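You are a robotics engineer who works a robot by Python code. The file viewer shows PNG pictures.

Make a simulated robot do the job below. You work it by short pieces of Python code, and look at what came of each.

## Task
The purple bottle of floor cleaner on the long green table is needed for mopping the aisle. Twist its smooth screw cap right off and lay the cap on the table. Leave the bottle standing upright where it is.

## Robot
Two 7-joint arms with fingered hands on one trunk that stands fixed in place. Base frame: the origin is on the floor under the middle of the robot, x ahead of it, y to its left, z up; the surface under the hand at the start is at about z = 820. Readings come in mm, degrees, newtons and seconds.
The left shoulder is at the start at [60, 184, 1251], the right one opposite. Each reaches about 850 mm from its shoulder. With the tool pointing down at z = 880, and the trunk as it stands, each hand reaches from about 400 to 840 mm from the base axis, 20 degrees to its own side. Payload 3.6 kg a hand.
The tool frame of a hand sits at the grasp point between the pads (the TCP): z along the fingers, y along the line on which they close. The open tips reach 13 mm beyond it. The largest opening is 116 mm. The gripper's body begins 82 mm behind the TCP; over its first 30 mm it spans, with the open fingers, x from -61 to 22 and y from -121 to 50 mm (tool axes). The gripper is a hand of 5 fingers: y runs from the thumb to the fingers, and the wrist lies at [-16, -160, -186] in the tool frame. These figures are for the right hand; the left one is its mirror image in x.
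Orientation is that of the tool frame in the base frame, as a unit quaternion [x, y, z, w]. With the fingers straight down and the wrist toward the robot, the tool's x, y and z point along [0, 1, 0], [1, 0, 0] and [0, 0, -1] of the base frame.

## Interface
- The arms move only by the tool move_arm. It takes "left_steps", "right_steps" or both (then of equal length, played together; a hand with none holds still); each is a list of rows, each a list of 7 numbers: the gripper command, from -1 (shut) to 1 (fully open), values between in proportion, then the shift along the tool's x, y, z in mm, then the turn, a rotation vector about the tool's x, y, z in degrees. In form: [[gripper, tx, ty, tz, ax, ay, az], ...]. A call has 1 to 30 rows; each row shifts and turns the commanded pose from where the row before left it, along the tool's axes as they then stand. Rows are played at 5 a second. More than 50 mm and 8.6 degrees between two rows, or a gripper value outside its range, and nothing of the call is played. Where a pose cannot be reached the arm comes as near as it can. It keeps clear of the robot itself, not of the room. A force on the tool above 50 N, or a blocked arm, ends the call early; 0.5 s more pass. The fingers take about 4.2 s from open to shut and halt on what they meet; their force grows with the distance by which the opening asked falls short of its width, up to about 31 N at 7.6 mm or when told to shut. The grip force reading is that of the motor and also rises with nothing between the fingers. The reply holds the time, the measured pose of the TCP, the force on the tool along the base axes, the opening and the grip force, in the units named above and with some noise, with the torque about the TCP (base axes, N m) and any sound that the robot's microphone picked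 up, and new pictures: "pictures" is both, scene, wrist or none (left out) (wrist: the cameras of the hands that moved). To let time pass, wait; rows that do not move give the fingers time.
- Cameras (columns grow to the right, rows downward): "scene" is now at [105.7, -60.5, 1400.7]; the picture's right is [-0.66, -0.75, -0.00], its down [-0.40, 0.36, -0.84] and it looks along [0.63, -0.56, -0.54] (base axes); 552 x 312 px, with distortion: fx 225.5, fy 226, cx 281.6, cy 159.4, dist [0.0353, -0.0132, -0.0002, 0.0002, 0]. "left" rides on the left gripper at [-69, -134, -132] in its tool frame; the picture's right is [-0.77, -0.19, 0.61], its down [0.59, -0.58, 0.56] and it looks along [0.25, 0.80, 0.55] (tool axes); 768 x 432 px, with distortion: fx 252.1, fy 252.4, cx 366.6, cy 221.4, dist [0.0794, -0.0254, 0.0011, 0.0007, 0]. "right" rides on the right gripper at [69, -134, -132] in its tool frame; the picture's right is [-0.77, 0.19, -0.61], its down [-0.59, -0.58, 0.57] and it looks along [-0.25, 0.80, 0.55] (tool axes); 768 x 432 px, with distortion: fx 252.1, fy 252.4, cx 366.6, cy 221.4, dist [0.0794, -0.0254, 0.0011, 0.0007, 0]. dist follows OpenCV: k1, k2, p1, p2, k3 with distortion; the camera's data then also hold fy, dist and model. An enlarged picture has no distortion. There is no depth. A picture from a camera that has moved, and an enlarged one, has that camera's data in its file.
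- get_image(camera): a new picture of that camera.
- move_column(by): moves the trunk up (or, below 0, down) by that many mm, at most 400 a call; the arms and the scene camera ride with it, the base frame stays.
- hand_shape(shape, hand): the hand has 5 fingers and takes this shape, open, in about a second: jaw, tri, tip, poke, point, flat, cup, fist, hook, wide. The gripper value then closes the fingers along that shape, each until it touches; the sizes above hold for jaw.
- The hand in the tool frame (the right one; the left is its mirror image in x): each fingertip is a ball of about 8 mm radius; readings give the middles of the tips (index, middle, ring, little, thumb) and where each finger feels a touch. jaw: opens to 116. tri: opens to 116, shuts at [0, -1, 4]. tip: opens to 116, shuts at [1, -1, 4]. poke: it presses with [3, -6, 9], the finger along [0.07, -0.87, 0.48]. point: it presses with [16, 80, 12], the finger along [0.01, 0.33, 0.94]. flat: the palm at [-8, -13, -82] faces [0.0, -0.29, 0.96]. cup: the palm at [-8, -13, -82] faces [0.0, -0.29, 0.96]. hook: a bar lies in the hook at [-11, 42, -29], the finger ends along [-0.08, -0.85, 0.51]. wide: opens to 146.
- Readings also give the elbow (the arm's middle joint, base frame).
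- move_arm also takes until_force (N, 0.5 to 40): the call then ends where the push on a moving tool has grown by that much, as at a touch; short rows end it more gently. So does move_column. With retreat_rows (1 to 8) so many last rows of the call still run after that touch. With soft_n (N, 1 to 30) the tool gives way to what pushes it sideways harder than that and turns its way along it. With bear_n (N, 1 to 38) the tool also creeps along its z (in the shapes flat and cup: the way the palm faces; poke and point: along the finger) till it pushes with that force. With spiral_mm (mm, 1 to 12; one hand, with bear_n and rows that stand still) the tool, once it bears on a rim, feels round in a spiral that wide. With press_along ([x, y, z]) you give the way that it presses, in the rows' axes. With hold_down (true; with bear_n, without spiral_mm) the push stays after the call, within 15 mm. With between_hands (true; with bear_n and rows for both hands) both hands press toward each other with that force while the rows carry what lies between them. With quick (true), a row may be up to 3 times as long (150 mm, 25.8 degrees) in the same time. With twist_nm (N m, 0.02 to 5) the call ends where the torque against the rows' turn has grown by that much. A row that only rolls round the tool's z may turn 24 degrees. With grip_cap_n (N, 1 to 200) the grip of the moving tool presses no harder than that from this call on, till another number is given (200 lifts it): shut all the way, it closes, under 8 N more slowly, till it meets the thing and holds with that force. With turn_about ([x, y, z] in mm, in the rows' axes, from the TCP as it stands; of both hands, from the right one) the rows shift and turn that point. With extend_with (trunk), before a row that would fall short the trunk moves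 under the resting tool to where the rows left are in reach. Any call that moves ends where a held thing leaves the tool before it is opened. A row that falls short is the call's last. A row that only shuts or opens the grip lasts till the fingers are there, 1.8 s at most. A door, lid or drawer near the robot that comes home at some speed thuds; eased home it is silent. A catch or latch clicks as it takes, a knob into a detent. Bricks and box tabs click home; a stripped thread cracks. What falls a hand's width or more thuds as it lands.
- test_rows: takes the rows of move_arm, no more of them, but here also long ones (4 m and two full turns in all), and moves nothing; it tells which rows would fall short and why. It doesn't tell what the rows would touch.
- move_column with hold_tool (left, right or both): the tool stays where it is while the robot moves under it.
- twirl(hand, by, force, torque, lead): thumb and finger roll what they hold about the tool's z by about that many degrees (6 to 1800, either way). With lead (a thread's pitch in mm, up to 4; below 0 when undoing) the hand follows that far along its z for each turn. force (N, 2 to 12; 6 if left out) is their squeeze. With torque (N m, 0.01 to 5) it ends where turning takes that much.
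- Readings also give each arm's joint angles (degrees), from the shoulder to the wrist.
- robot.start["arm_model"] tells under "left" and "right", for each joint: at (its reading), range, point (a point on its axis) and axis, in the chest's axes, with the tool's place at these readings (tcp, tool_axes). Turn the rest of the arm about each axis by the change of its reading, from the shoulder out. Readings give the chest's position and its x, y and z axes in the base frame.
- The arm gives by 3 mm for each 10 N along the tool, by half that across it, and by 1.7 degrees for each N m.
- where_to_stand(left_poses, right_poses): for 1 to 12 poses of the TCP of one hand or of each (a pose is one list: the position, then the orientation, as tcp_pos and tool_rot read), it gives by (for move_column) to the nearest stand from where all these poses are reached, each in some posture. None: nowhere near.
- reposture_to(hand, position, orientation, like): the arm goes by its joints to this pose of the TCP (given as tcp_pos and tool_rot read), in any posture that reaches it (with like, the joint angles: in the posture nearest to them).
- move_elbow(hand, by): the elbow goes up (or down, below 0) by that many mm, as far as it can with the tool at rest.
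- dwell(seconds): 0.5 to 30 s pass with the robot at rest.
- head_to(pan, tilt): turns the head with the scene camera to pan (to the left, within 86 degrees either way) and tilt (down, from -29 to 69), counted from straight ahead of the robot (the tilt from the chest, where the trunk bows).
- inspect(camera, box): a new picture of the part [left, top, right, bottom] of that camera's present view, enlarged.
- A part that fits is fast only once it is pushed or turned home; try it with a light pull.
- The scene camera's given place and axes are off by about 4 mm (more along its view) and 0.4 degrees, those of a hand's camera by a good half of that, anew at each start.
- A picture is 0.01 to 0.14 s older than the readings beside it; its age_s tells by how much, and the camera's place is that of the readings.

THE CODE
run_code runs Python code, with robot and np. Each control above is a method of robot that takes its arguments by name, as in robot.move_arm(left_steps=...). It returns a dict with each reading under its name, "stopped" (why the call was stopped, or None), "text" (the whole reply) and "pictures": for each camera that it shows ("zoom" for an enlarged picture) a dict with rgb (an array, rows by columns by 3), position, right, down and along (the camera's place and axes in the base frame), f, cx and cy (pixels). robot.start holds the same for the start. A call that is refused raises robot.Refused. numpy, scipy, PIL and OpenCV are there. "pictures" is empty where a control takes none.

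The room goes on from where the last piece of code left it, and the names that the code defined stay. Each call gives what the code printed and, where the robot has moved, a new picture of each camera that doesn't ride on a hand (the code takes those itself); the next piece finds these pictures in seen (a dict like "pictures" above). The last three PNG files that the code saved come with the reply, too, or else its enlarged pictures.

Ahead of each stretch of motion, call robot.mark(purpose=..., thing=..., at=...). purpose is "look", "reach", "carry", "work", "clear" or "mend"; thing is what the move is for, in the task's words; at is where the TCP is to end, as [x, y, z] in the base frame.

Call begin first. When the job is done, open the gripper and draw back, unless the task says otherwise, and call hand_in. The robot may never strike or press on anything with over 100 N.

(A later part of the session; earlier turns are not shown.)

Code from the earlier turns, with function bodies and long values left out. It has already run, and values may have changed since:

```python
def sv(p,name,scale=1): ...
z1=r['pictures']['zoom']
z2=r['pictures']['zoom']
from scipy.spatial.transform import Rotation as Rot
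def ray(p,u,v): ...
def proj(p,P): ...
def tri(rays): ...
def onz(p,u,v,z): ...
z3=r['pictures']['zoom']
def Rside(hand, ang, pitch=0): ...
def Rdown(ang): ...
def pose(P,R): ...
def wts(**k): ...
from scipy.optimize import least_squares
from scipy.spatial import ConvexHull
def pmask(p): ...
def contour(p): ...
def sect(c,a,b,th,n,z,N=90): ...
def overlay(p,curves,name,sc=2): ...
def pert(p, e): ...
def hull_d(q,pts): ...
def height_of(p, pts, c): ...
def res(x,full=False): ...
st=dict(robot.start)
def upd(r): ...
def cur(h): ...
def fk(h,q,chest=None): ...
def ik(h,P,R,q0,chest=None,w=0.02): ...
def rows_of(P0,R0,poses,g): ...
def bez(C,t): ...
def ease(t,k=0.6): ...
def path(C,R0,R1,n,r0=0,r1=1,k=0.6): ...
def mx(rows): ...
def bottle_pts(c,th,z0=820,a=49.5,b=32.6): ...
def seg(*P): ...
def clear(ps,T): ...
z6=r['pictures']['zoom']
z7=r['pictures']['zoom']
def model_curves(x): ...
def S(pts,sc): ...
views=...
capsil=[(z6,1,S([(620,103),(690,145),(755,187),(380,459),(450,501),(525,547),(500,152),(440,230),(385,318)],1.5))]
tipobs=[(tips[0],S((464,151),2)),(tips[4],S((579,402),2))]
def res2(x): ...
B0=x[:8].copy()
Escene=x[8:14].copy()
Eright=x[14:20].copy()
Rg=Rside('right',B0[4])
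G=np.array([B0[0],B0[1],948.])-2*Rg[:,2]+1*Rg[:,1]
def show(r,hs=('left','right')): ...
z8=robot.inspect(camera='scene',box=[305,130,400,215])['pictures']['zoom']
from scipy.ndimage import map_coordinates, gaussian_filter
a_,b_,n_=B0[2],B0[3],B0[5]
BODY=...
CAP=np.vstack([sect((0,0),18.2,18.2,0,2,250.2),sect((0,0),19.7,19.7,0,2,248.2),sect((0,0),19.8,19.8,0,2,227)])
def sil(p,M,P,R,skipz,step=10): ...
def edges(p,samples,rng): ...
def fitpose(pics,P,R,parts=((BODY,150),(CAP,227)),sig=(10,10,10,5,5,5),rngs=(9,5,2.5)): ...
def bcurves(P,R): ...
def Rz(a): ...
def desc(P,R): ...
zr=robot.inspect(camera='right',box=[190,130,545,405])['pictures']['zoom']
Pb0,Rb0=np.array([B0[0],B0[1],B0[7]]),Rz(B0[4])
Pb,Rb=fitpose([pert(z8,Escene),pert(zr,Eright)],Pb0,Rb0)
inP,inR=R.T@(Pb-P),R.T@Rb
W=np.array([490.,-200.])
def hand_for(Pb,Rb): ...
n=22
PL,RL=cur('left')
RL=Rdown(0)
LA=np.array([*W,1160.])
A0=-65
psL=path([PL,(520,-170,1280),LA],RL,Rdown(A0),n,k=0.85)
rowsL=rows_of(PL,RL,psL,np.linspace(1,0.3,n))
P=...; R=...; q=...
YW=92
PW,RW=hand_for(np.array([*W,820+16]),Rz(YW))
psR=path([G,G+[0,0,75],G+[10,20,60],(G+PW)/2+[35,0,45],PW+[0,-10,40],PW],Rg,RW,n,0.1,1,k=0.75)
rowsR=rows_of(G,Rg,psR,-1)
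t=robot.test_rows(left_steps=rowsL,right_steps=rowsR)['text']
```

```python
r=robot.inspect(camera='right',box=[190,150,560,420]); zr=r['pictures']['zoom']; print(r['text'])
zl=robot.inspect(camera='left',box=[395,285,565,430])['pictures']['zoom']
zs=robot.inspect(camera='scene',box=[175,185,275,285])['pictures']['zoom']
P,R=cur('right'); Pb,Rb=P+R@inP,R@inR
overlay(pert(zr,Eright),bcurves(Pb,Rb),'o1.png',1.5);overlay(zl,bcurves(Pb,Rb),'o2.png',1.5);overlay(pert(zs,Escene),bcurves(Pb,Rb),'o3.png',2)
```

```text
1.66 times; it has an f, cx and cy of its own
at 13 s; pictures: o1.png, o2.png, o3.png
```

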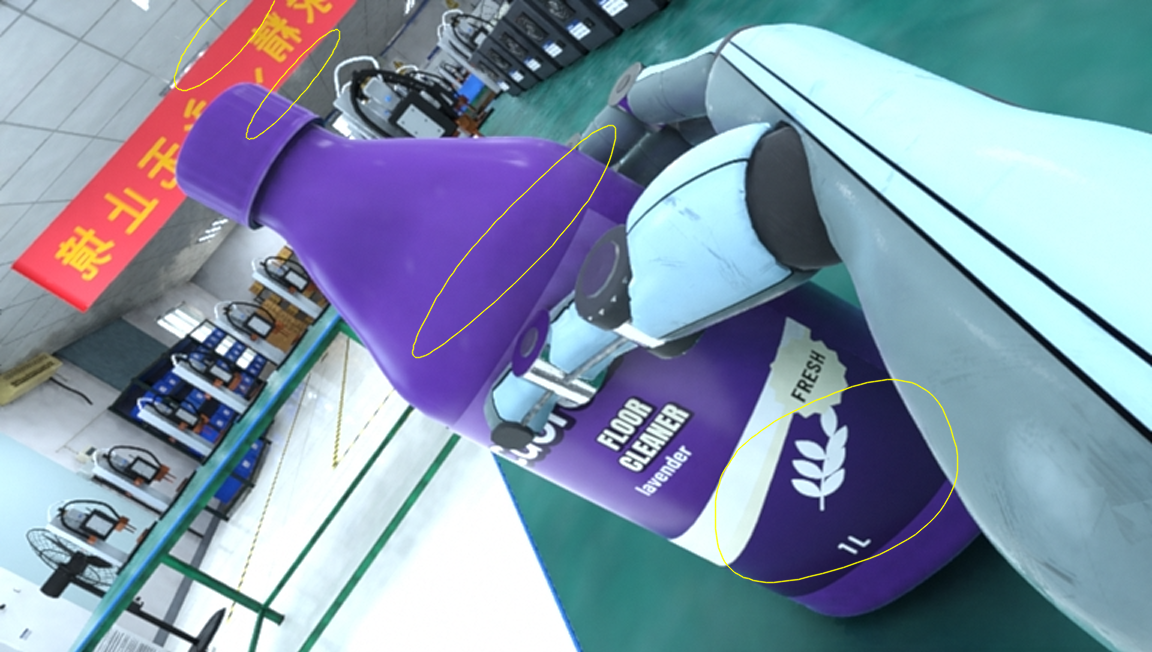

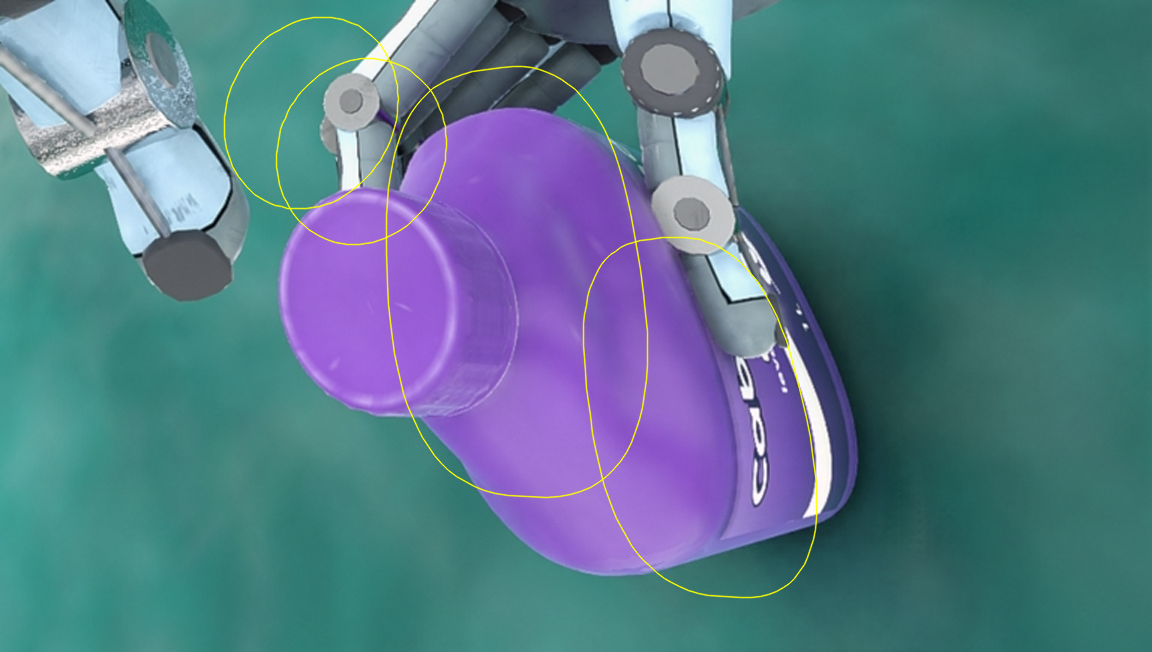

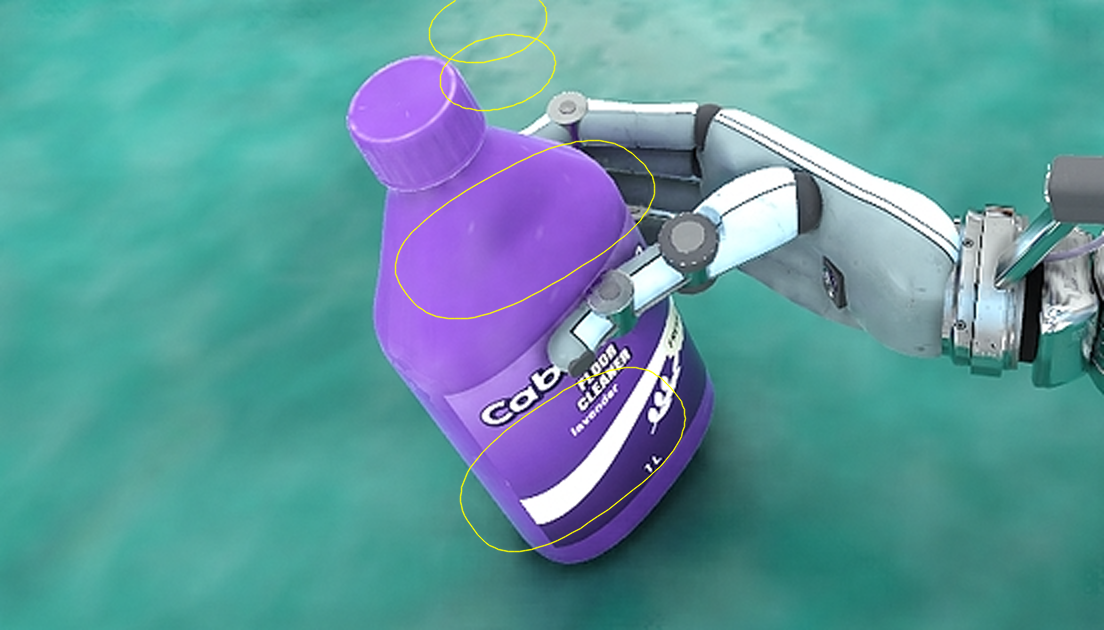

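```python
ct,e=tri([ray(zl,*S((368,301),1.5)),ray(pert(zs,Escene),*S((402,101),2)),ray(pert(zr,Eright),*S((213,135),1.5))]); print(ct,e)
l1,e=tri([ray(pert(zs,Escene),*S((654,464),2)),ray(pert(zr,Eright),*S((856,546),1.5))]); print(l1,e)
ax=ct-(l1+[31,0,0]); ax/=np.linalg.norm(ax)
Rb=Rot.align_vectors([ax],[[0,0,1]])[0].as_matrix()@Rz(YW); Pb=ct-250*ax; desc(Pb,Rb)
Pb,Rb=fitpose([pert(zs,Escene),pert(zr,Eright),zl],Pb,Rb); desc(Pb,Rb)
print('lowest',(Pb+BODY@Rb.T)[:,2].min(),(Pb+BODY@Rb.T)[(Pb+BODY@Rb.T)[:,2].argmin()])
P,R=cur('right'); print('tcp in bottle',Rb.T@(P-Pb)); print((P+np.array(st['right_fingertips'])@R.T-Pb)@Rb)
overlay(pert(zr,Eright),bcurves(Pb,Rb),'o1.png',1.5);overlay(zl,bcurves(Pb,Rb),'o2.png',1.5);overlay(pert(zs,Escene),bcurves(Pb,Rb),'o3.png',2)
```

```text
[ 483.53591849 -166.10687848 1074.01198649] [np.float64(2.2498395233976756), np.float64(2.0019352608840912), np.float64(1.9890148484475234)]
[ 454.58653607 -219.70782063  855.59726345] [np.float64(0.2805698113048781), np.float64(0.28056981130483083)]
base [ 485.8 -225.7  831.2] axis [-0.0091  0.2383  0.9711] tilt 13.8 yaw 92.0 captop [ 483.5 -166.1 1074.2]
pts [82, 33, 64, 16, 29, 5] med 0.58
base [ 484.5 -218.2  826.7] axis [0.0184 0.2094 0.9777] tilt 12.13 yaw 101.2 captop [ 489.1 -165.8 1071.3]
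lowest 817.1490430070752 [ 484.17681927 -173.3863628   817.14904301]
tcp in bottle [-11.86870606   5.59760321 137.51488927]
[[-14.93738468 -31.98771681 148.72278517]
 [-13.09326817 -33.03599227 131.37601738]
 [-14.69339601 -33.85740752 112.82271935]
 [-27.22987968 -32.63180017  92.75422504]
 [  2.22221491  38.77198734 136.9706615 ]]
at 13 s; pictures: o1.png, o2.png, o3.png
```

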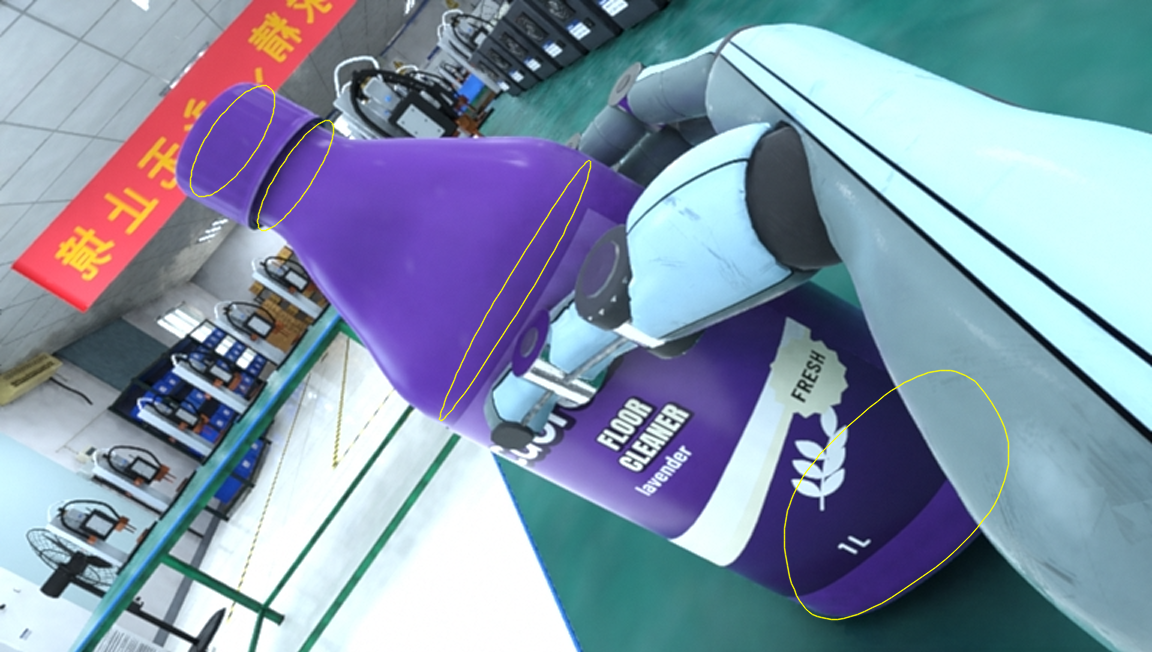

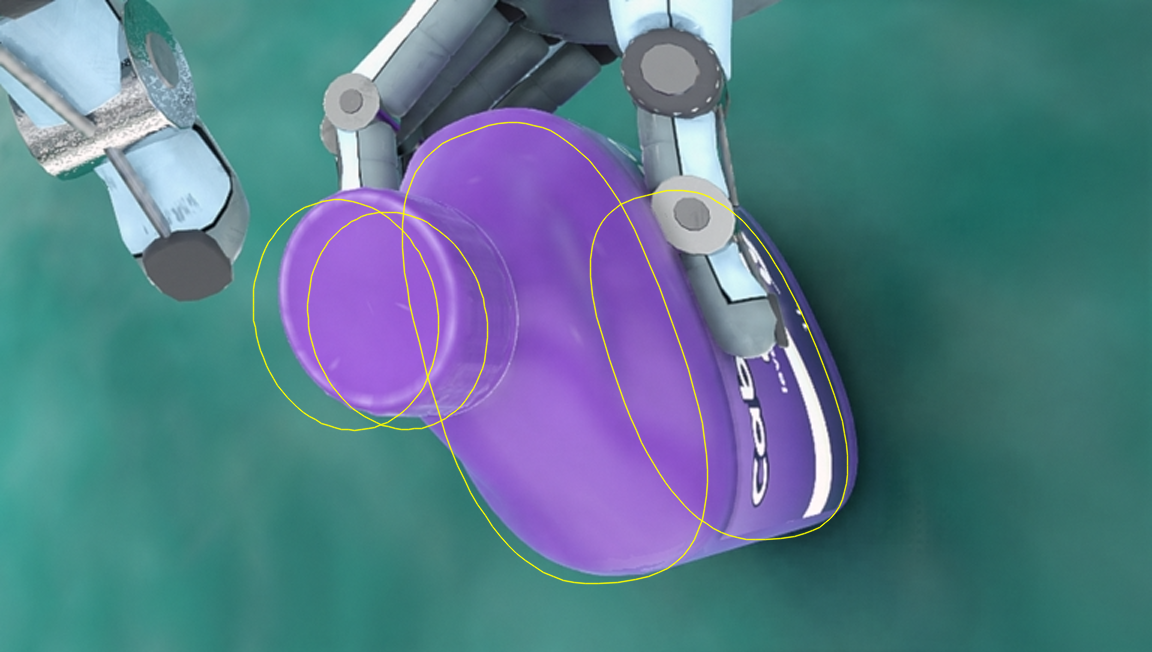

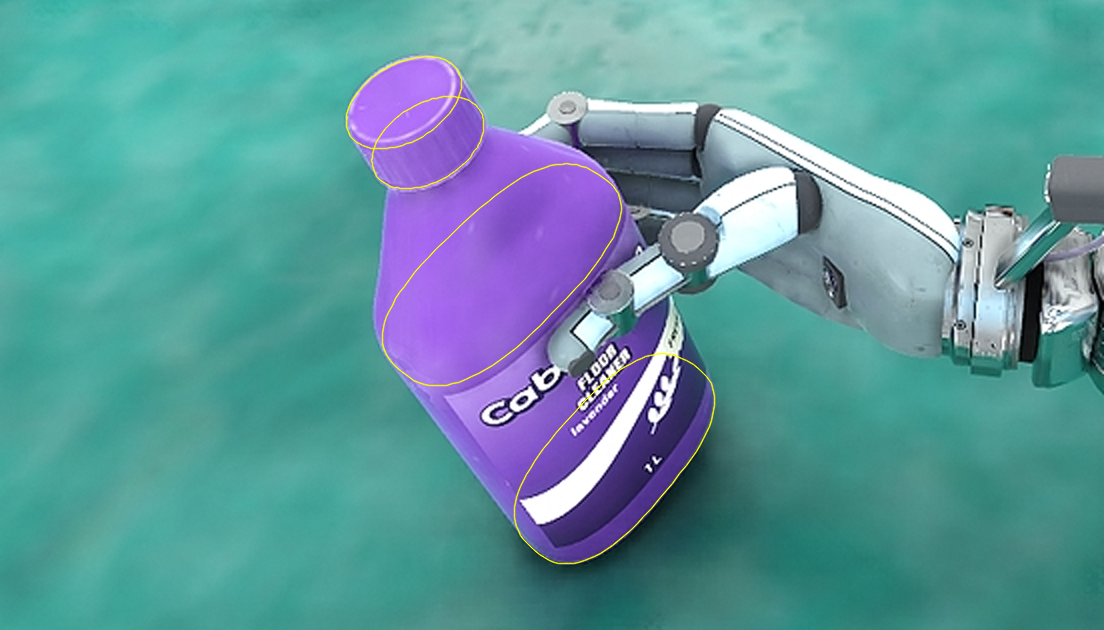

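```python
def mk(sh):
    a,b,n,H,rc=sh
    return (np.vstack([sect((0,0),a-4,b-4,0,n,0),sect((0,0),a-1.2,b-1.2,0,n,2),sect((0,0),a,b,0,n,6),sect((0,0),a,b,0,n,150)]),
            np.vstack([sect((0,0),rc-1.5,rc-1.5,0,2,H),sect((0,0),rc,rc,0,2,H-2),sect((0,0),rc+.1,rc+.1,0,2,228)]))
# manual silhouette points: (picture, camera, state, part, points)
OBS=[(views[0][0],0,0,0,views[0][2][::2]),(z2,1,0,0,views[1][2]),(z7,1,0,0,views[2][2]),(z6,1,0,1,capsil[0][2]),
 (z3,0,0,1,S([(448,135),(440,180),(433,222),(480,94),(540,84),(600,93),(650,120),(668,165),(660,215)],2)),
 (zs,0,1,1,S([(348,112),(362,84),(392,63),(425,56),(450,64),(465,86),(478,108),(357,142),(375,174)],2)),
 (zs,0,1,0,S([(410,390),(450,447),(490,502),(525,545),(565,563),(610,548),(660,505),(700,455),(715,410),(703,362),(683,320)],2)),
 (zl,2,1,1,S([(279,290),(289,238),(320,200),(365,187),(288,342),(318,388),(365,413),(410,417),(515,290),(505,365),(475,228)],1.5)),
 (zl,2,1,0,S([(690,565),(750,547),(810,527),(846,505),(857,460),(848,400),(820,330),(780,260),(745,213),(600,130),(630,152)],1.5)),
 (zr,1,1,1,S([(177,170),(188,135),(213,102),(245,83),(275,94),(300,110),(205,205),(228,217)],1.5)),
 (zr,1,1,0,S([(455,429),(540,473),(620,514),(700,554),(780,593),(840,616),(900,598),(960,553),(840,304),(870,322),(630,179)],1.5))]
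def rings(p,P,R,r,h): return proj(p,P+sect((0,0),r,r,0,2,h)@R.T)
Pb1,Rb1=Pb.copy(),Rb.copy()
Pr,Rr=cur('right'); tipsR=Pr+np.array(st['right_fingertips'])@Rr.T
def unpack(x):
    poses=[(x[5:8],Rz(x[8])),(Pb1+x[9:12],Rot.from_rotvec(np.radians(x[12:15])).as_matrix()@Rb1)]
    return mk(x[:5]),poses,[x[15:21],x[21:27],x[27:33]]
ties=[[(zl,2,S((350,101),1.5)),(zs,0,S((568,107),2)),(zr,1,S((626,80),1.5))],[(zl,2,S((691,214),1.5)),(zs,0,S((609,292),2)),(zr,1,S((531,343),1.5))],[(zl,2,S((670,69),1.5)),(zs,0,S((687,235),2)),(zr,1,S((598,270),1.5))]]
def rs(x):
    M,poses,E=unpack(x); out=[]
    for p,cam,s,part,pts in OBS:
        P,R=poses[s]; sc=p['f']/((P+R@[0,0,100+140*part]-p['position'])@p['along'])
        out.append(hull_d(proj(pert(p,E[cam]),P+M[part]@R.T),pts)/sc/0.6)
    for t in ties:
        P,d=tri([ray(pert(p,E[cam]),*uv) for p,cam,uv in t])
        for p,cam,uv in t:
            o,dd=ray(pert(p,E[cam]),*uv); out.append(np.cross(P-o,dd)/0.7)
    for Pp,uv in tipobs: out.append((proj(pert(z8_,E[0]),Pp)[0]-uv)/2.5) if 0 else None
    out+= [E[0]/np.array([.3,.3,.3,3,3,5]),E[1]/np.array([.18,.18,.18,1.7,1.7,3]),E[2]/np.array([.18,.18,.18,1.7,1.7,3]),[(x[7]-820)/3]]
    return np.concatenate(out)
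x0=np.r_[a_,b_,n_,250.2,19.7,Pb0,B0[4],np.zeros(6),Escene,Eright,np.zeros(6)]
xs=np.ones(33); xs[2]=.1; xs[[15,16,17,21,22,23,27,28,29]]=.1
so=least_squares(rs,x0,loss='soft_l1',x_scale=xs); X=so.x
print(so.cost,len(so.fun)); print(X[:9].round(2)); print(X[15:].reshape(3,6).round(2))
M,poses,E=unpack(X); Pb,Rb=poses[1]; desc(Pb,Rb)
w=Pb+M[0]@Rb.T; print('lowest',w[w[:,2].argmin()])
print('tcp in bottle',Rb.T@(Pr-Pb)); print('tips',((tipsR-Pb)@Rb).round(1)); print('touch',((Pr+np.array(st['right_touch'])@Rr.T-Pb)@Rb).round(1))
for t in ties:
    P,d=tri([ray(pert(p,E[cam]),*uv) for p,cam,uv in t]); print('joint tool',(Rr.T@(P-Pr)).round(1),'bottle',(Rb.T@(P-Pb)).round(1),np.round(d,1))
```

```text
35.25747360844591 184
[  49.66   31.26    2.6   249.25   19.43  421.38 -635.96  822.25   46.14]
[[ 0.15 -0.05 -0.21 -1.62 -0.19 -2.33]
 [-0.16 -0.1   0.04 -1.87  0.79  0.48]
 [ 0.12  0.1  -0.1  -1.81  0.47 -0.17]]
base [ 480.8 -219.4  830.6] axis [0.009  0.2092 0.9778] tilt 12.09 yaw 99.7 captop [ 483.  -167.1 1075.2]
lowest [ 481.42468367 -174.80081832  821.02993984]
tcp in bottle [-1.08231585e+01 -2.03282090e-02  1.34076696e+02]
tips [[-12.9 -37.8 144.9]
 [-11.  -38.6 127.6]
 [-12.6 -39.3 109. ]
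 [-25.1 -38.2  88.9]
 [  2.4  33.5 133.9]]
touch [[-13.2 -34.  144.7]
 [-10.9 -33.8 126.8]
 [-12.4 -33.3 109.1]
 [-25.5 -33.   88.3]
 [-18.9  26.3 132.3]]
joint tool [ 21.   50.4 -44.2] bottle [-66.3 -40.8 147.9] [0.6 0.2 0.7]
joint tool [ 12.  -34.7 -11.2] bottle [-17.9  36.9 141.9] [0.3 0.3 0. ]
joint tool [ 18.4 -36.3 -45.2] bottle [-51.7  44.4 141.1] [0.2 0.4 0.2]
at 13 s; pictures: none, as the robot has not moved
```

```python
Escene,Eright,Eleft=[e.copy() for e in E]; BODY,CAP=M; a_,b_,n_,HB,RC=X[:5]
HOME=(np.array([423.,-636.7,821.]),Rz(46))
edge=w[w[:,2].argmin()].copy()
rv=Rot.align_vectors([[0,0,1]],[Rb[:,2]])[0].as_rotvec()
ps=[(PW+(edge+Rot.from_rotvec(rv*ease(t)).apply(Pr-edge)-Pr)+[0,0,-1.0*t],RW) for t in np.linspace(0,1,8)[1:]]
print(ps[-1][0])
robot.mark(purpose='carry',thing='purple bottle of floor cleaner',at=[float(v) for v in ps[-1][0]])
r=upd(robot.move_arm(right_steps=rows_of(PW,RW,ps,-1))); show(r,['right'])
cmdR=ps[-1]
def bcurves(P,R): return [P+C@R.T for C in [sect((0,0),a_,b_,0,n_,z) for z in (6,150)]+[sect((0,0),RC,RC,0,2,z) for z in (HB-1.5,228)]]
def three():
    global zr,zl,zs
    zr=pert(robot.inspect(camera='right',box=[180,120,560,420])['pictures']['zoom'],Eright)
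    zl=pert(robot.inspect(camera='left',box=[385,255,565,420])['pictures']['zoom'],Eleft)
    zs=pert(robot.inspect(camera='scene',box=[185,170,285,285])['pictures']['zoom'],Escene)
def ov3(Pb,Rb): overlay(zr,bcurves(Pb,Rb),'o1.png',1.5);overlay(zl,bcurves(Pb,Rb),'o2.png',1.5);overlay(zs,bcurves(Pb,Rb),'o3.png',2)
three()
Pb,Rb=edge+Rot.from_rotvec(rv).apply(Pb-edge),Rot.from_rotvec(rv).as_matrix()@Rb; desc(Pb,Rb)
PARTS=((BODY,150),(CAP,228))
Pb,Rb=fitpose([zs,zr,zl],Pb,Rb,PARTS); desc(Pb,Rb); ov3(Pb,Rb)
```

```text
[ 483.12808829 -230.8978478   953.94720861]
stopped: None
clock: 15.3
right_tcp_pos: [482.1, -231.8, 957.4]
right_tool_rot: [0.487, 0.51, 0.514, -0.487]
right_ft_force: [2.2, -0.4, 2.2]
right_ft_torque: [0.25, -0.26, -0.09]
right_finger_gap: 62.4
right_gripper_force: 31.3
right_shape: jaw
right_fingertips: [[8.2, 38.1, 4.8], [-9.4, 37.7, 4.7], [-27.5, 37.9, 0.0], [-44.4, 38.0, -16.9], [-0.2, -36.1, 6.0]]
right_touch: [[9.1, 35.5, 4.7], [-9.0, 32.9, 4.1], [-27.3, 32.8, -0.9], [-42.9, 32.2, -15.1], [2.6, -23.2, -11.6]]
right_joint angles: [3.3, 14.7, 27.8, 91.0, 103.0, -67.5, 5.0]
right_elbow: [63.3, -283.4, 926.4]
right joints allow a turn about the tool's z of: [130.0, -50.0]
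chest position: [21.6, -0.4, 1223.1]
base [ 480.8 -220.4  821. ] axis [ 0. -0.  1.] tilt 0.0 yaw 99.4 captop [ 480.8 -220.4 1071.2]
pts [87, 31, 83, 17, 59, 32] med 0.51
base [ 480.  -226.7  822.2] axis [0.0194 0.0388 0.9991] tilt 2.49 yaw 101.9 captop [ 484.9 -217.  1072.2]
at 15 s; pictures: scene, o1.png, o2.png, o3.png
```

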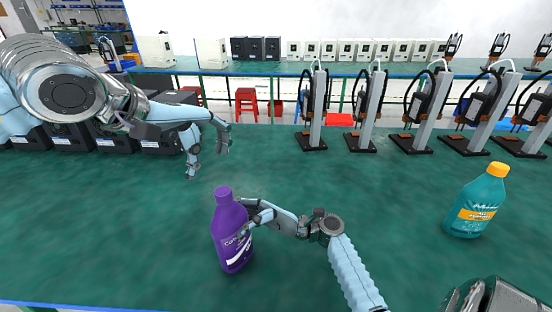

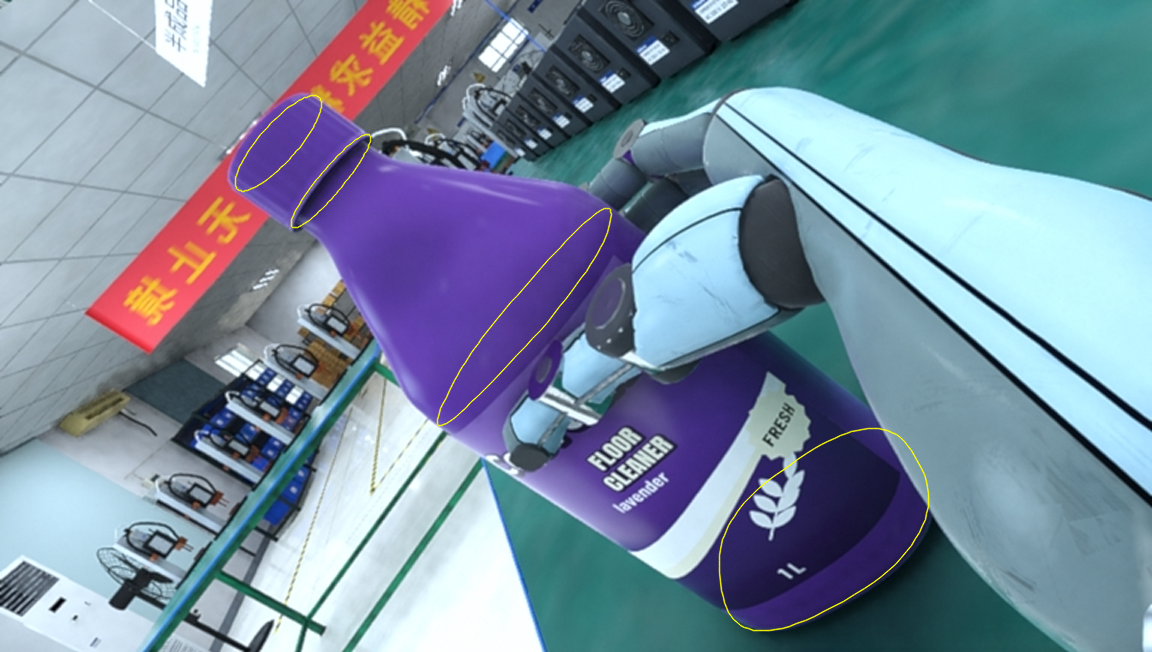

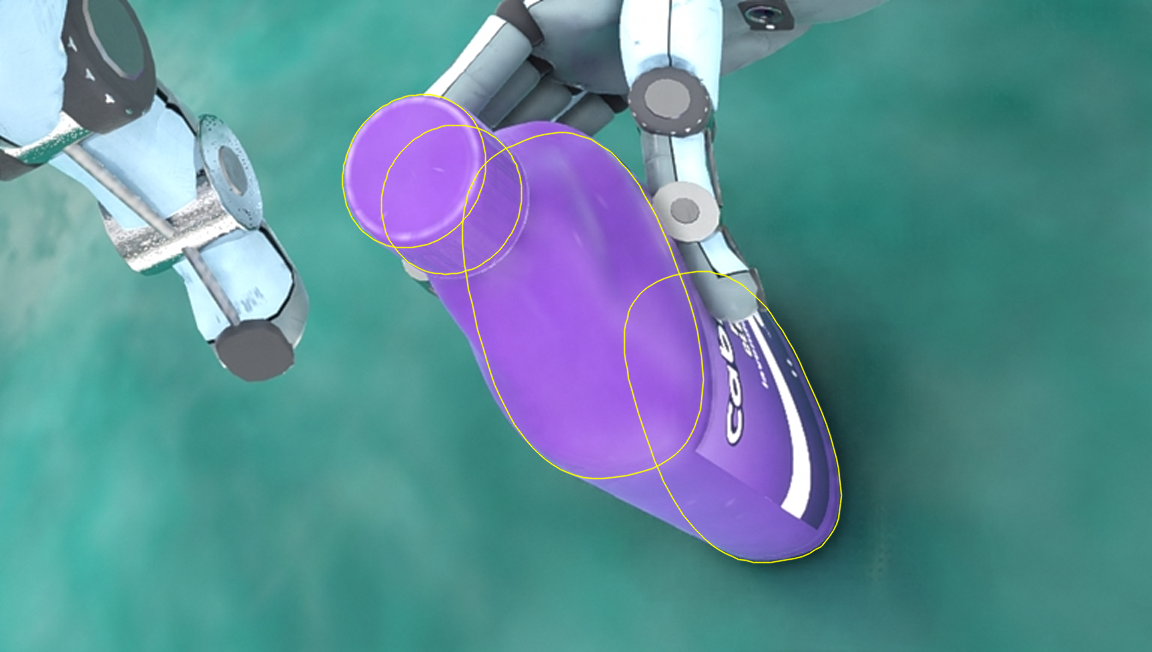

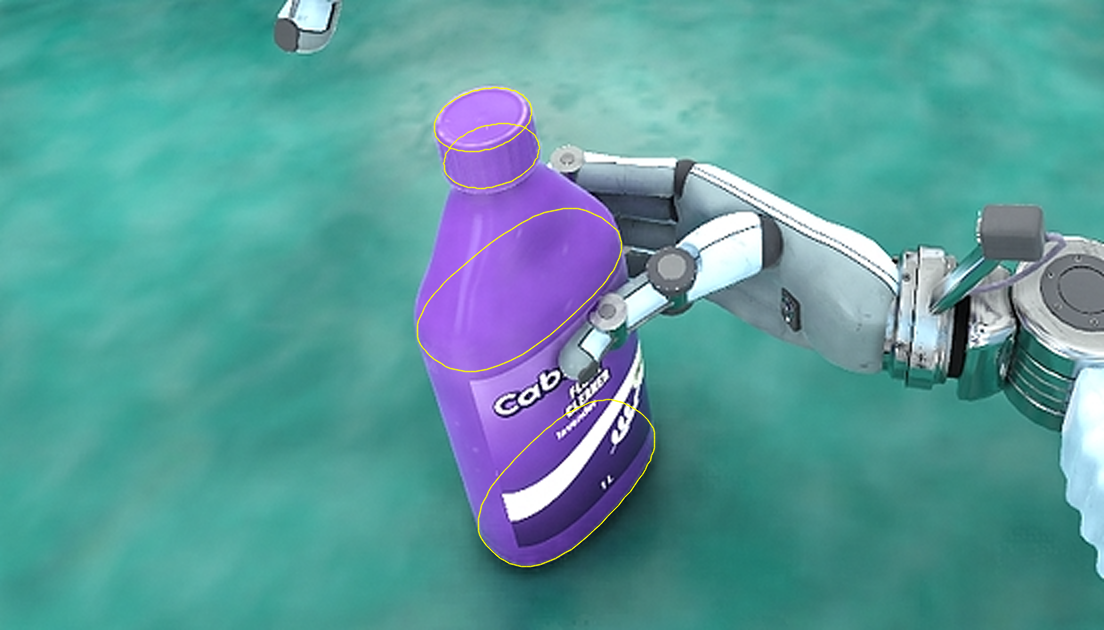

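```python
robot.mark(purpose='mend',thing='purple bottle of floor cleaner',at=[479.,-220.,950.])
r=upd(robot.move_arm(right_steps=[[0.4,0,0,0,0,0,0]])); show(r,['right'])
three()
Pb,Rb=fitpose([zs,zr,zl],np.array([480,-226.7,821]),Rz(102),PARTS); desc(Pb,Rb); ov3(Pb,Rb)
```

```text
stopped: None
clock: 18.0
right_tcp_pos: [483.8, -230.5, 958.9]
right_tool_rot: [0.484, 0.506, 0.519, -0.49]
right_ft_force: [0.1, 0.8, -0.6]
right_mean force: [-0.09, -0.01, -1.75]
right_ft_torque: [0.03, 0.01, 0.01]
right_finger_gap: 79.8
right_gripper_force: 0.0
right_shape: jaw
right_fingertips: [[9.1, 48.9, 3.7], [-9.7, 47.9, 3.8], [-27.7, 49.6, -0.1], [-43.9, 52.3, -17.6], [-0.8, -49.0, 4.4]]
right_joint angles: [3.4, 14.4, 27.8, 91.0, 103.3, -67.4, 5.1]
right_elbow: [64.9, -281.9, 923.1]
right joints allow a turn about the tool's z of: [130.0, -50.0]
chest position: [21.5, -0.2, 1223.1]
pts [87, 30, 71, 28, 64, 32] med 0.49
base [ 480.4 -226.5  821.1] axis [ 0.006  -0.0022  1.    ] tilt 0.37 yaw 101.2 captop [ 481.9 -227.1 1071.3]
at 18 s; pictures: scene, o1.png, o2.png, o3.png
```

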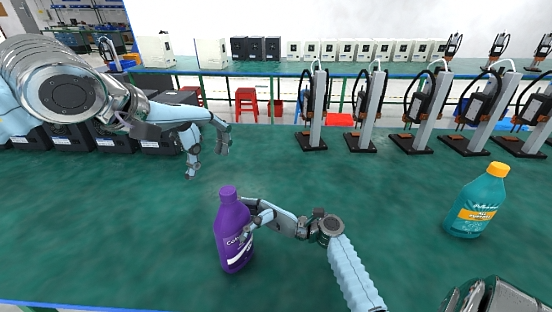

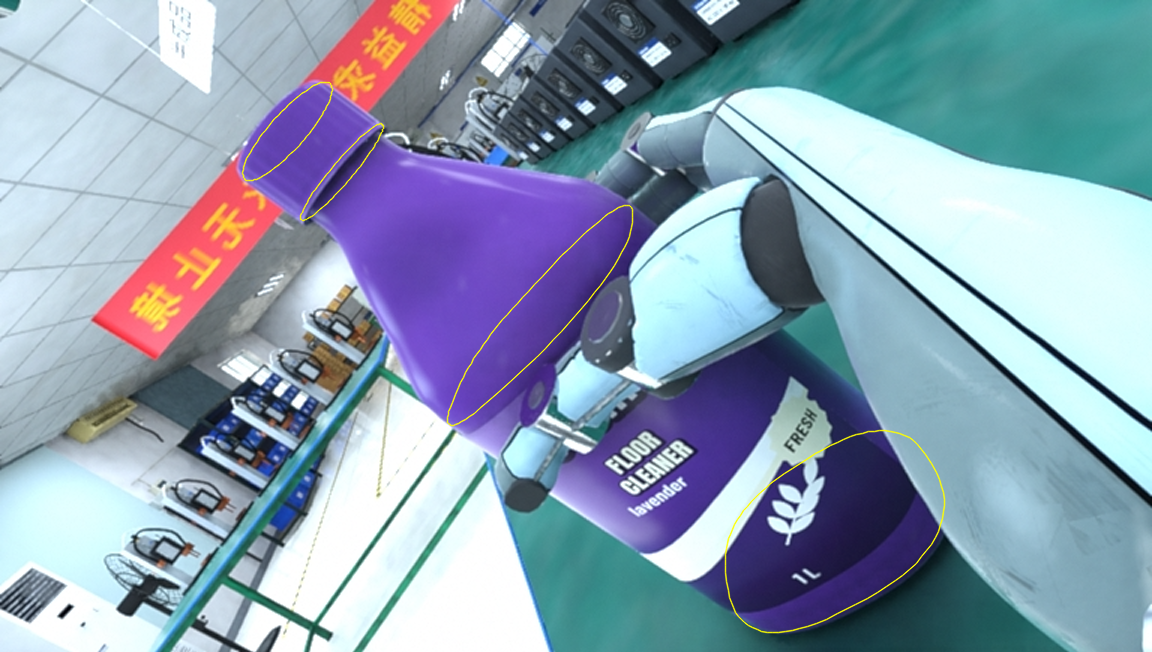

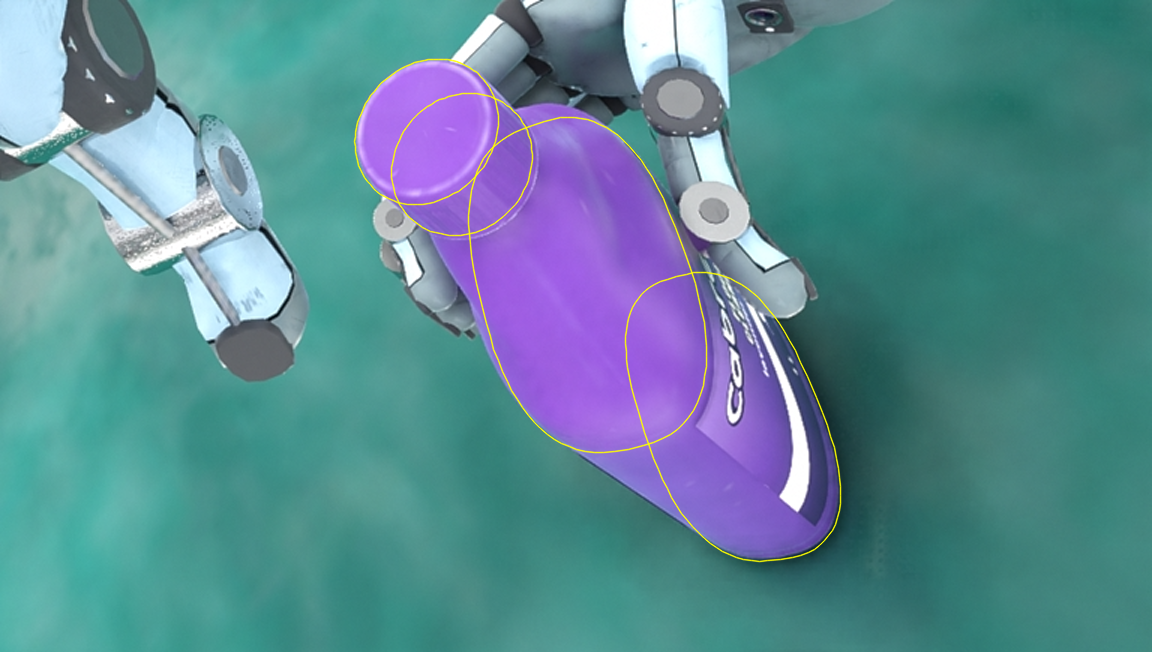

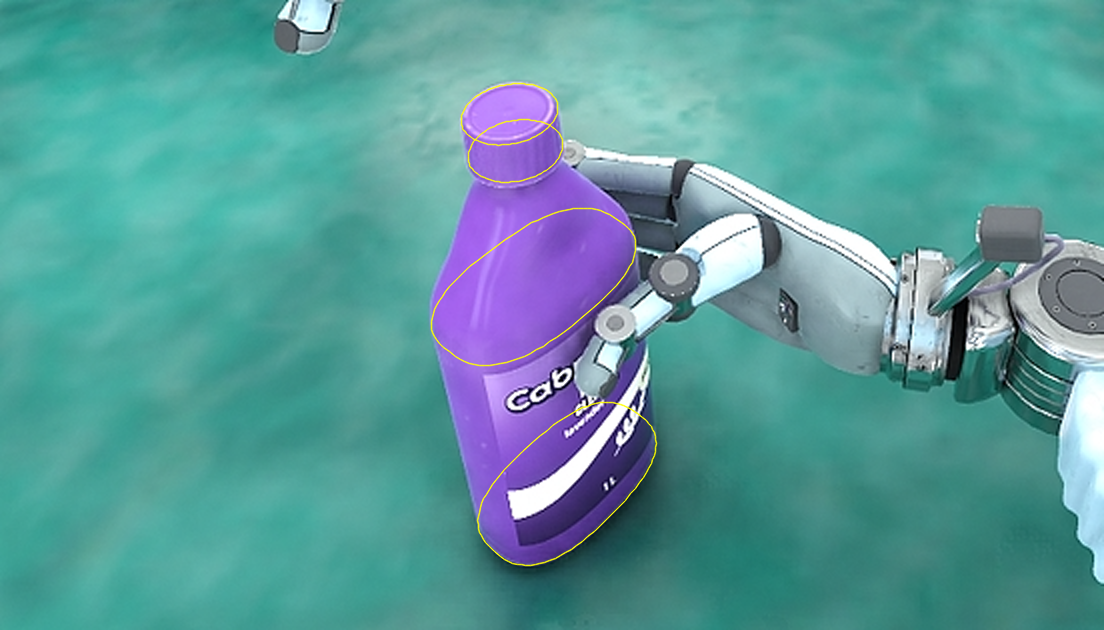

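```python
Cb=np.array([481.2,-226.8,953.])
Rg2=Rside('right',91.2)@Rot.from_rotvec([0,0,-np.radians(2.2)]).as_matrix()
print(Rg2.round(3),RW.round(3))
G2=Cb-Rg2@np.array([0,3.3,-9.]); print(G2)
P,R=cur('right'); PL,RL=cur('left')
psR=path([P,G2],R,Rg2,4)+[(G2,Rg2)]*3
LB=np.array([481.5,-227,1098.]); A0=-66
psL=path([PL,LB+[0,0,15],LB],RL,Rdown(A0),5)+[(LB,Rdown(A0))]*2
rowsR=rows_of(P,R,psR,[.4,.4,.4,.4,.4,-1,-1]); rowsL=rows_of(PL,RL,psL,0.3)
for rr in rowsR[4:]+rowsL[5:]: rr[1:]=[0]*6
t=robot.test_rows(left_steps=rowsL,right_steps=rowsR)['text']; print(t)
if t.startswith('every row'):
    robot.mark(purpose='mend',thing='purple bottle of floor cleaner',at=[float(v) for v in G2])
    r=upd(robot.move_arm(left_steps=rowsL,right_steps=rowsR)); show(r)
    def three(bl=[395,250,575,425]):
        global zr,zl,zs
        zr=pert(robot.inspect(camera='right',box=[170,100,560,420])['pictures']['zoom'],Eright)
        zl=pert(robot.inspect(camera='left',box=bl)['pictures']['zoom'],Eleft)
        zs=pert(robot.inspect(camera='scene',box=[180,160,285,285])['pictures']['zoom'],Escene)
    three([340,220,560,410])
    Pb,Rb=fitpose([zs,zr,zl],Pb,Rb,PARTS); desc(Pb,Rb); ov3(Pb,Rb)
```

```text
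[[-0.038  0.999 -0.021]
 [-0.001  0.021  1.   ]
 [ 0.999  0.038  0.   ]] [[-0.037  0.999 -0.002]
 [ 0.001  0.002  1.   ]
 [ 0.999  0.037 -0.001]]
[ 477.71467381 -217.87103289  952.87332023]
every row is in reach
left fingertips at the last pose, as now bent (base frame): [[491.0, -272.0, 1092.0], [507.0, -265.0, 1093.0], [494.0, -192.0, 1148.0], [503.0, -186.0, 1157.0], [462.0, -184.0, 1092.0]]
right fingertips at the last pose, as now bent (base frame): [[523.0, -212.0, 958.0], [524.0, -213.0, 939.0], [525.0, -217.0, 921.0], [529.0, -234.0, 906.0], [427.0, -215.0, 947.0]]
stopped: None
clock: 21.2
left_tcp_pos: [480.3, -228.2, 1098.5]
left_tool_rot: [0.979, 0.205, -0.001, -0.001]
left_ft_force: [-0.1, 0.2, 0.4]
left_mean force: [-0.04, -0.15, -0.15]
left_ft_torque: [-0.05, -0.01, 0.0]
left_finger_gap: 74.9
left_gripper_force: 0.0
left_shape: tri
left_fingertips: [[-9.1, 44.7, 5.2], [8.5, 45.4, 3.6], [26.6, -26.9, -50.9], [36.5, -28.6, -60.4], [0.5, -47.1, 4.4]]
left_joint angles: [93.6, 28.3, -68.3, 93.7, -104.6, 49.4, -155.9]
left_elbow: [371.7, 208.9, 1262.6]
right_tcp_pos: [474.2, -218.5, 948.0]
right_tool_rot: [0.489, 0.519, 0.497, -0.495]
right_ft_force: [-0.2, 0.9, 0.1]
right_mean force: [-0.18, 0.7, 0.08]
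right_ft_torque: [0.05, -0.14, 0.01]
right_finger_gap: 62.4
right_gripper_force: 31.5
right_shape: jaw
right_fingertips: [[7.6, 40.8, 5.0], [-9.7, 41.2, 4.6], [-28.6, 41.6, 0.2], [-43.9, 42.8, -16.5], [0.3, -35.5, 5.6]]
right_touch: [[9.4, 36.8, 3.2], [-9.6, 35.7, 3.2], [-27.7, 37.0, -1.7], [-43.6, 39.4, -18.4], [3.2, -21.5, -14.4]]
right_joint angles: [2.4, 14.6, 26.3, 92.0, 101.8, -68.0, 5.1]
right_elbow: [58.7, -282.4, 923.6]
left joints allow a turn about the tool's z of: [0.0, -90.0]
right joints allow a turn about the tool's z of: [130.0, -50.0]
chest position: [22.1, -0.0, 1224.6]
pts [82, 29, 58, 15, 48, 18] med 0.36
base [ 480.9 -227.   820.4] axis [ 0.0125 -0.0032  0.9999] tilt 0.74 yaw 103.0 captop [ 484.  -227.8 1070.6]
at 21 s; pictures: scene, o1.png, o2.png, o3.png
```

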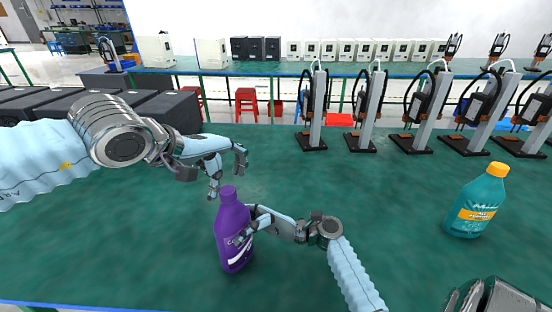

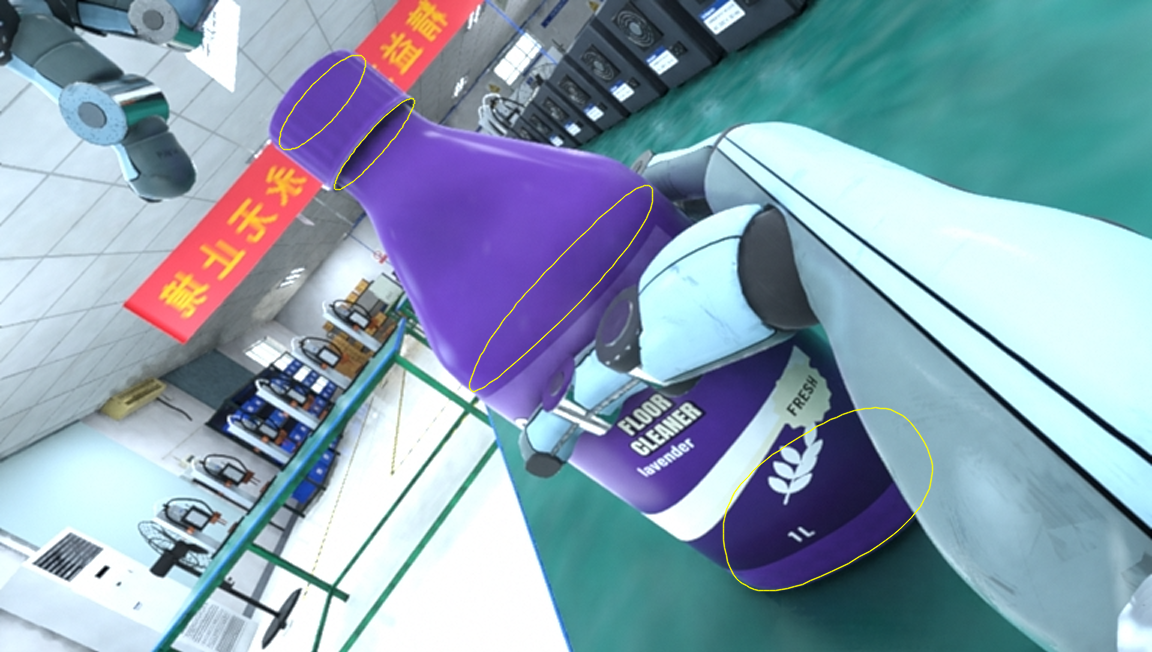

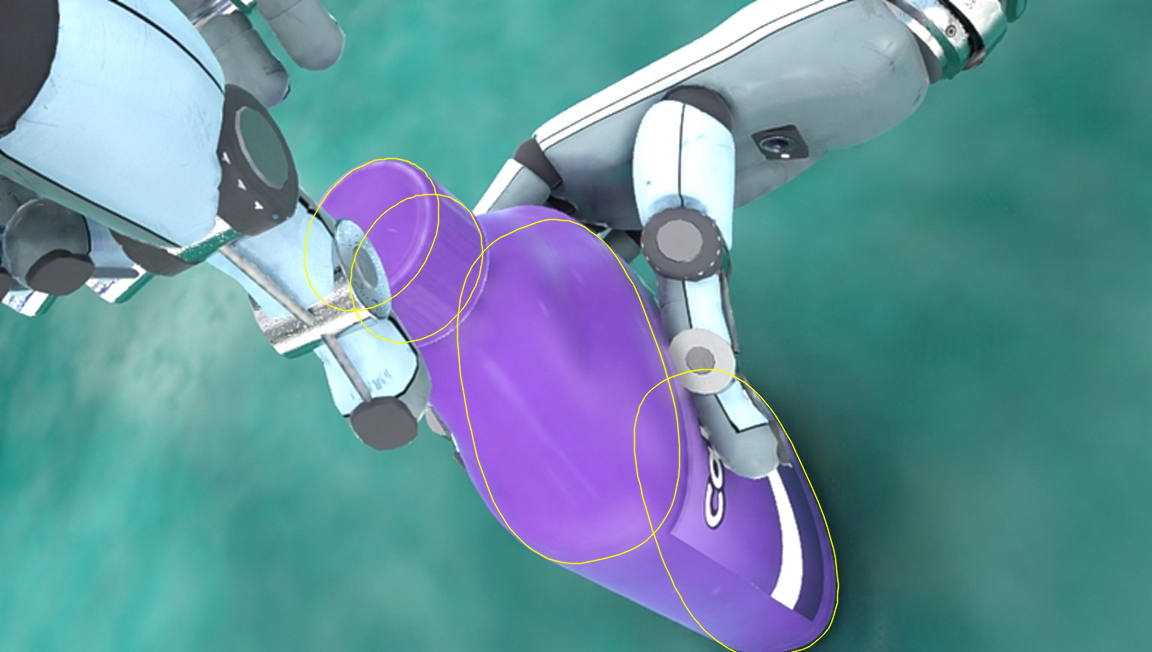

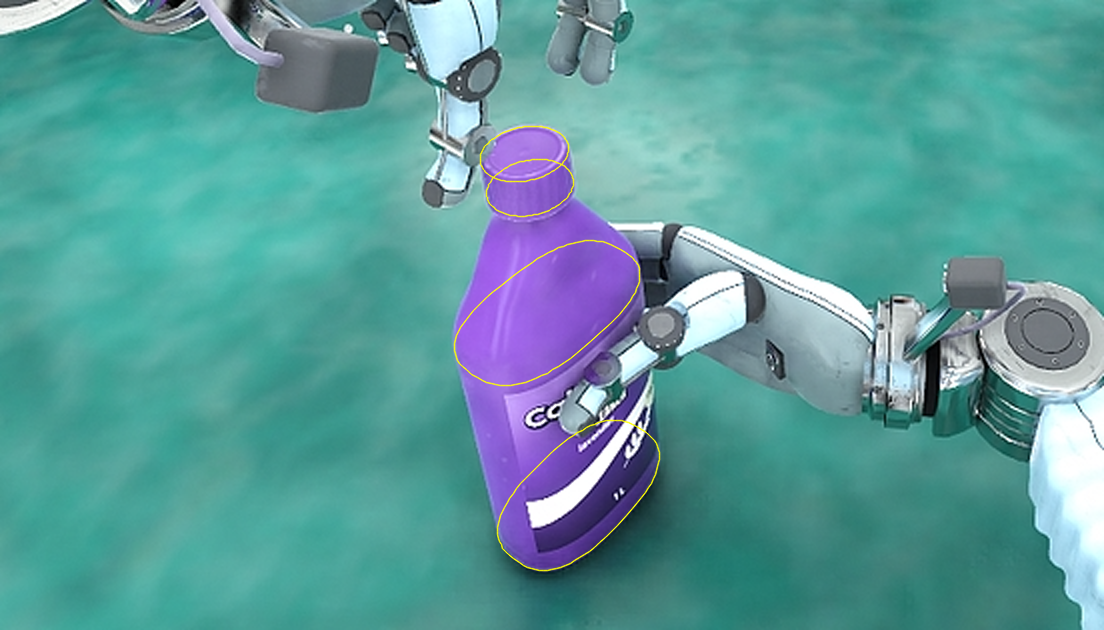

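```python
def apply(P,R,rows):
    for rr in rows: P=P+R@np.array(rr[1:4],float); R=R@Rot.from_rotvec(np.radians(rr[4:])).as_matrix()
    return P,R
cmd={'right':apply(*cmdR,rowsR),'left':apply(LA,Rdown(-65),rowsL)}
for h in cmd: print(h,cmd[h][0].round(1),cur(h)[0],np.degrees(Rot.from_matrix(cur(h)[1]@cmd[h][1].T).as_rotvec()).round(2))
EE={'scene':Escene,'right':Eright,'left':Eleft}
def zoom_at(cam,Pt,mm):
    p=pert(robot.get_image(camera=cam)['pictures'][cam],EE[cam]); uv=proj(p,Pt)[0]; s=mm*p['f']/((Pt-p['position'])@p['along']); H,Wd=p['rgb'].shape[:2]
    box=[int(max(0,uv[0]-s)),int(max(0,uv[1]-s)),int(min(Wd,uv[0]+s)),int(min(H,uv[1]+s))]
    return pert(robot.inspect(camera=cam,box=box)['pictures']['zoom'],EE[cam])
cc=Pb+Rb[:,2]*240
zr,zl,zs=[zoom_at(c_,cc,m_) for c_,m_ in (('right',75),('left',45),('scene',60))]
CAP=np.vstack([sect((0,0),RC-1.5,RC-1.5,0,2,250.2),sect((0,0),RC,RC,0,2,248.2),sect((0,0),RC+.2,RC+.2,0,2,226)]); HB=250.2; PARTS=((BODY,150),(CAP,226))
def bcurves(P,R): return [P+C@R.T for C in [sect((0,0),a_,b_,0,n_,z) for z in (6,150)]+[sect((0,0),RC,RC,0,2,z) for z in (HB-1.5,226)]]
Pc,Rc=fitpose([zs,zr,zl],Pb,Rb,((CAP,226),),sig=(10,10,10,.01,.01,.01),rngs=(4,2.5)); desc(Pc,Rc)
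PL,RL=cur('left'); tl=PL+np.array(st['left_fingertips'])@RL.T
def balls(p,T): return [t+8*np.array([np.cos(a)*p['right']+np.sin(a)*p['down'] for a in np.linspace(0,6.28,20)]) for t in T]
for p,nm,sc in ((zr,'o1.png',1.5),(zl,'o2.png',1.5),(zs,'o3.png',2)): overlay(p,bcurves(Pc,Rc)+balls(p,tl[[0,1,4]]),nm,sc)
zr_a,zl_a,zs_a=zr,zl,zs
```

```text
right [ 476.8 -218.4  947.8] [ 474.2 -218.5  948. ] [ 0.2  -0.46 -0.13]
left [ 481.  -228.4 1096.1] [ 480.3 -228.2 1098.5] [ 0.   -0.   -0.05]
pts [28, 33, 19] med 1.02
base [ 479.2 -226.1  821.5] axis [ 0.0125 -0.0032  0.9999] tilt 0.74 yaw 103.0 captop [ 482.3 -226.9 1071.7]
at 21 s; pictures: o1.png, o2.png, o3.png
```

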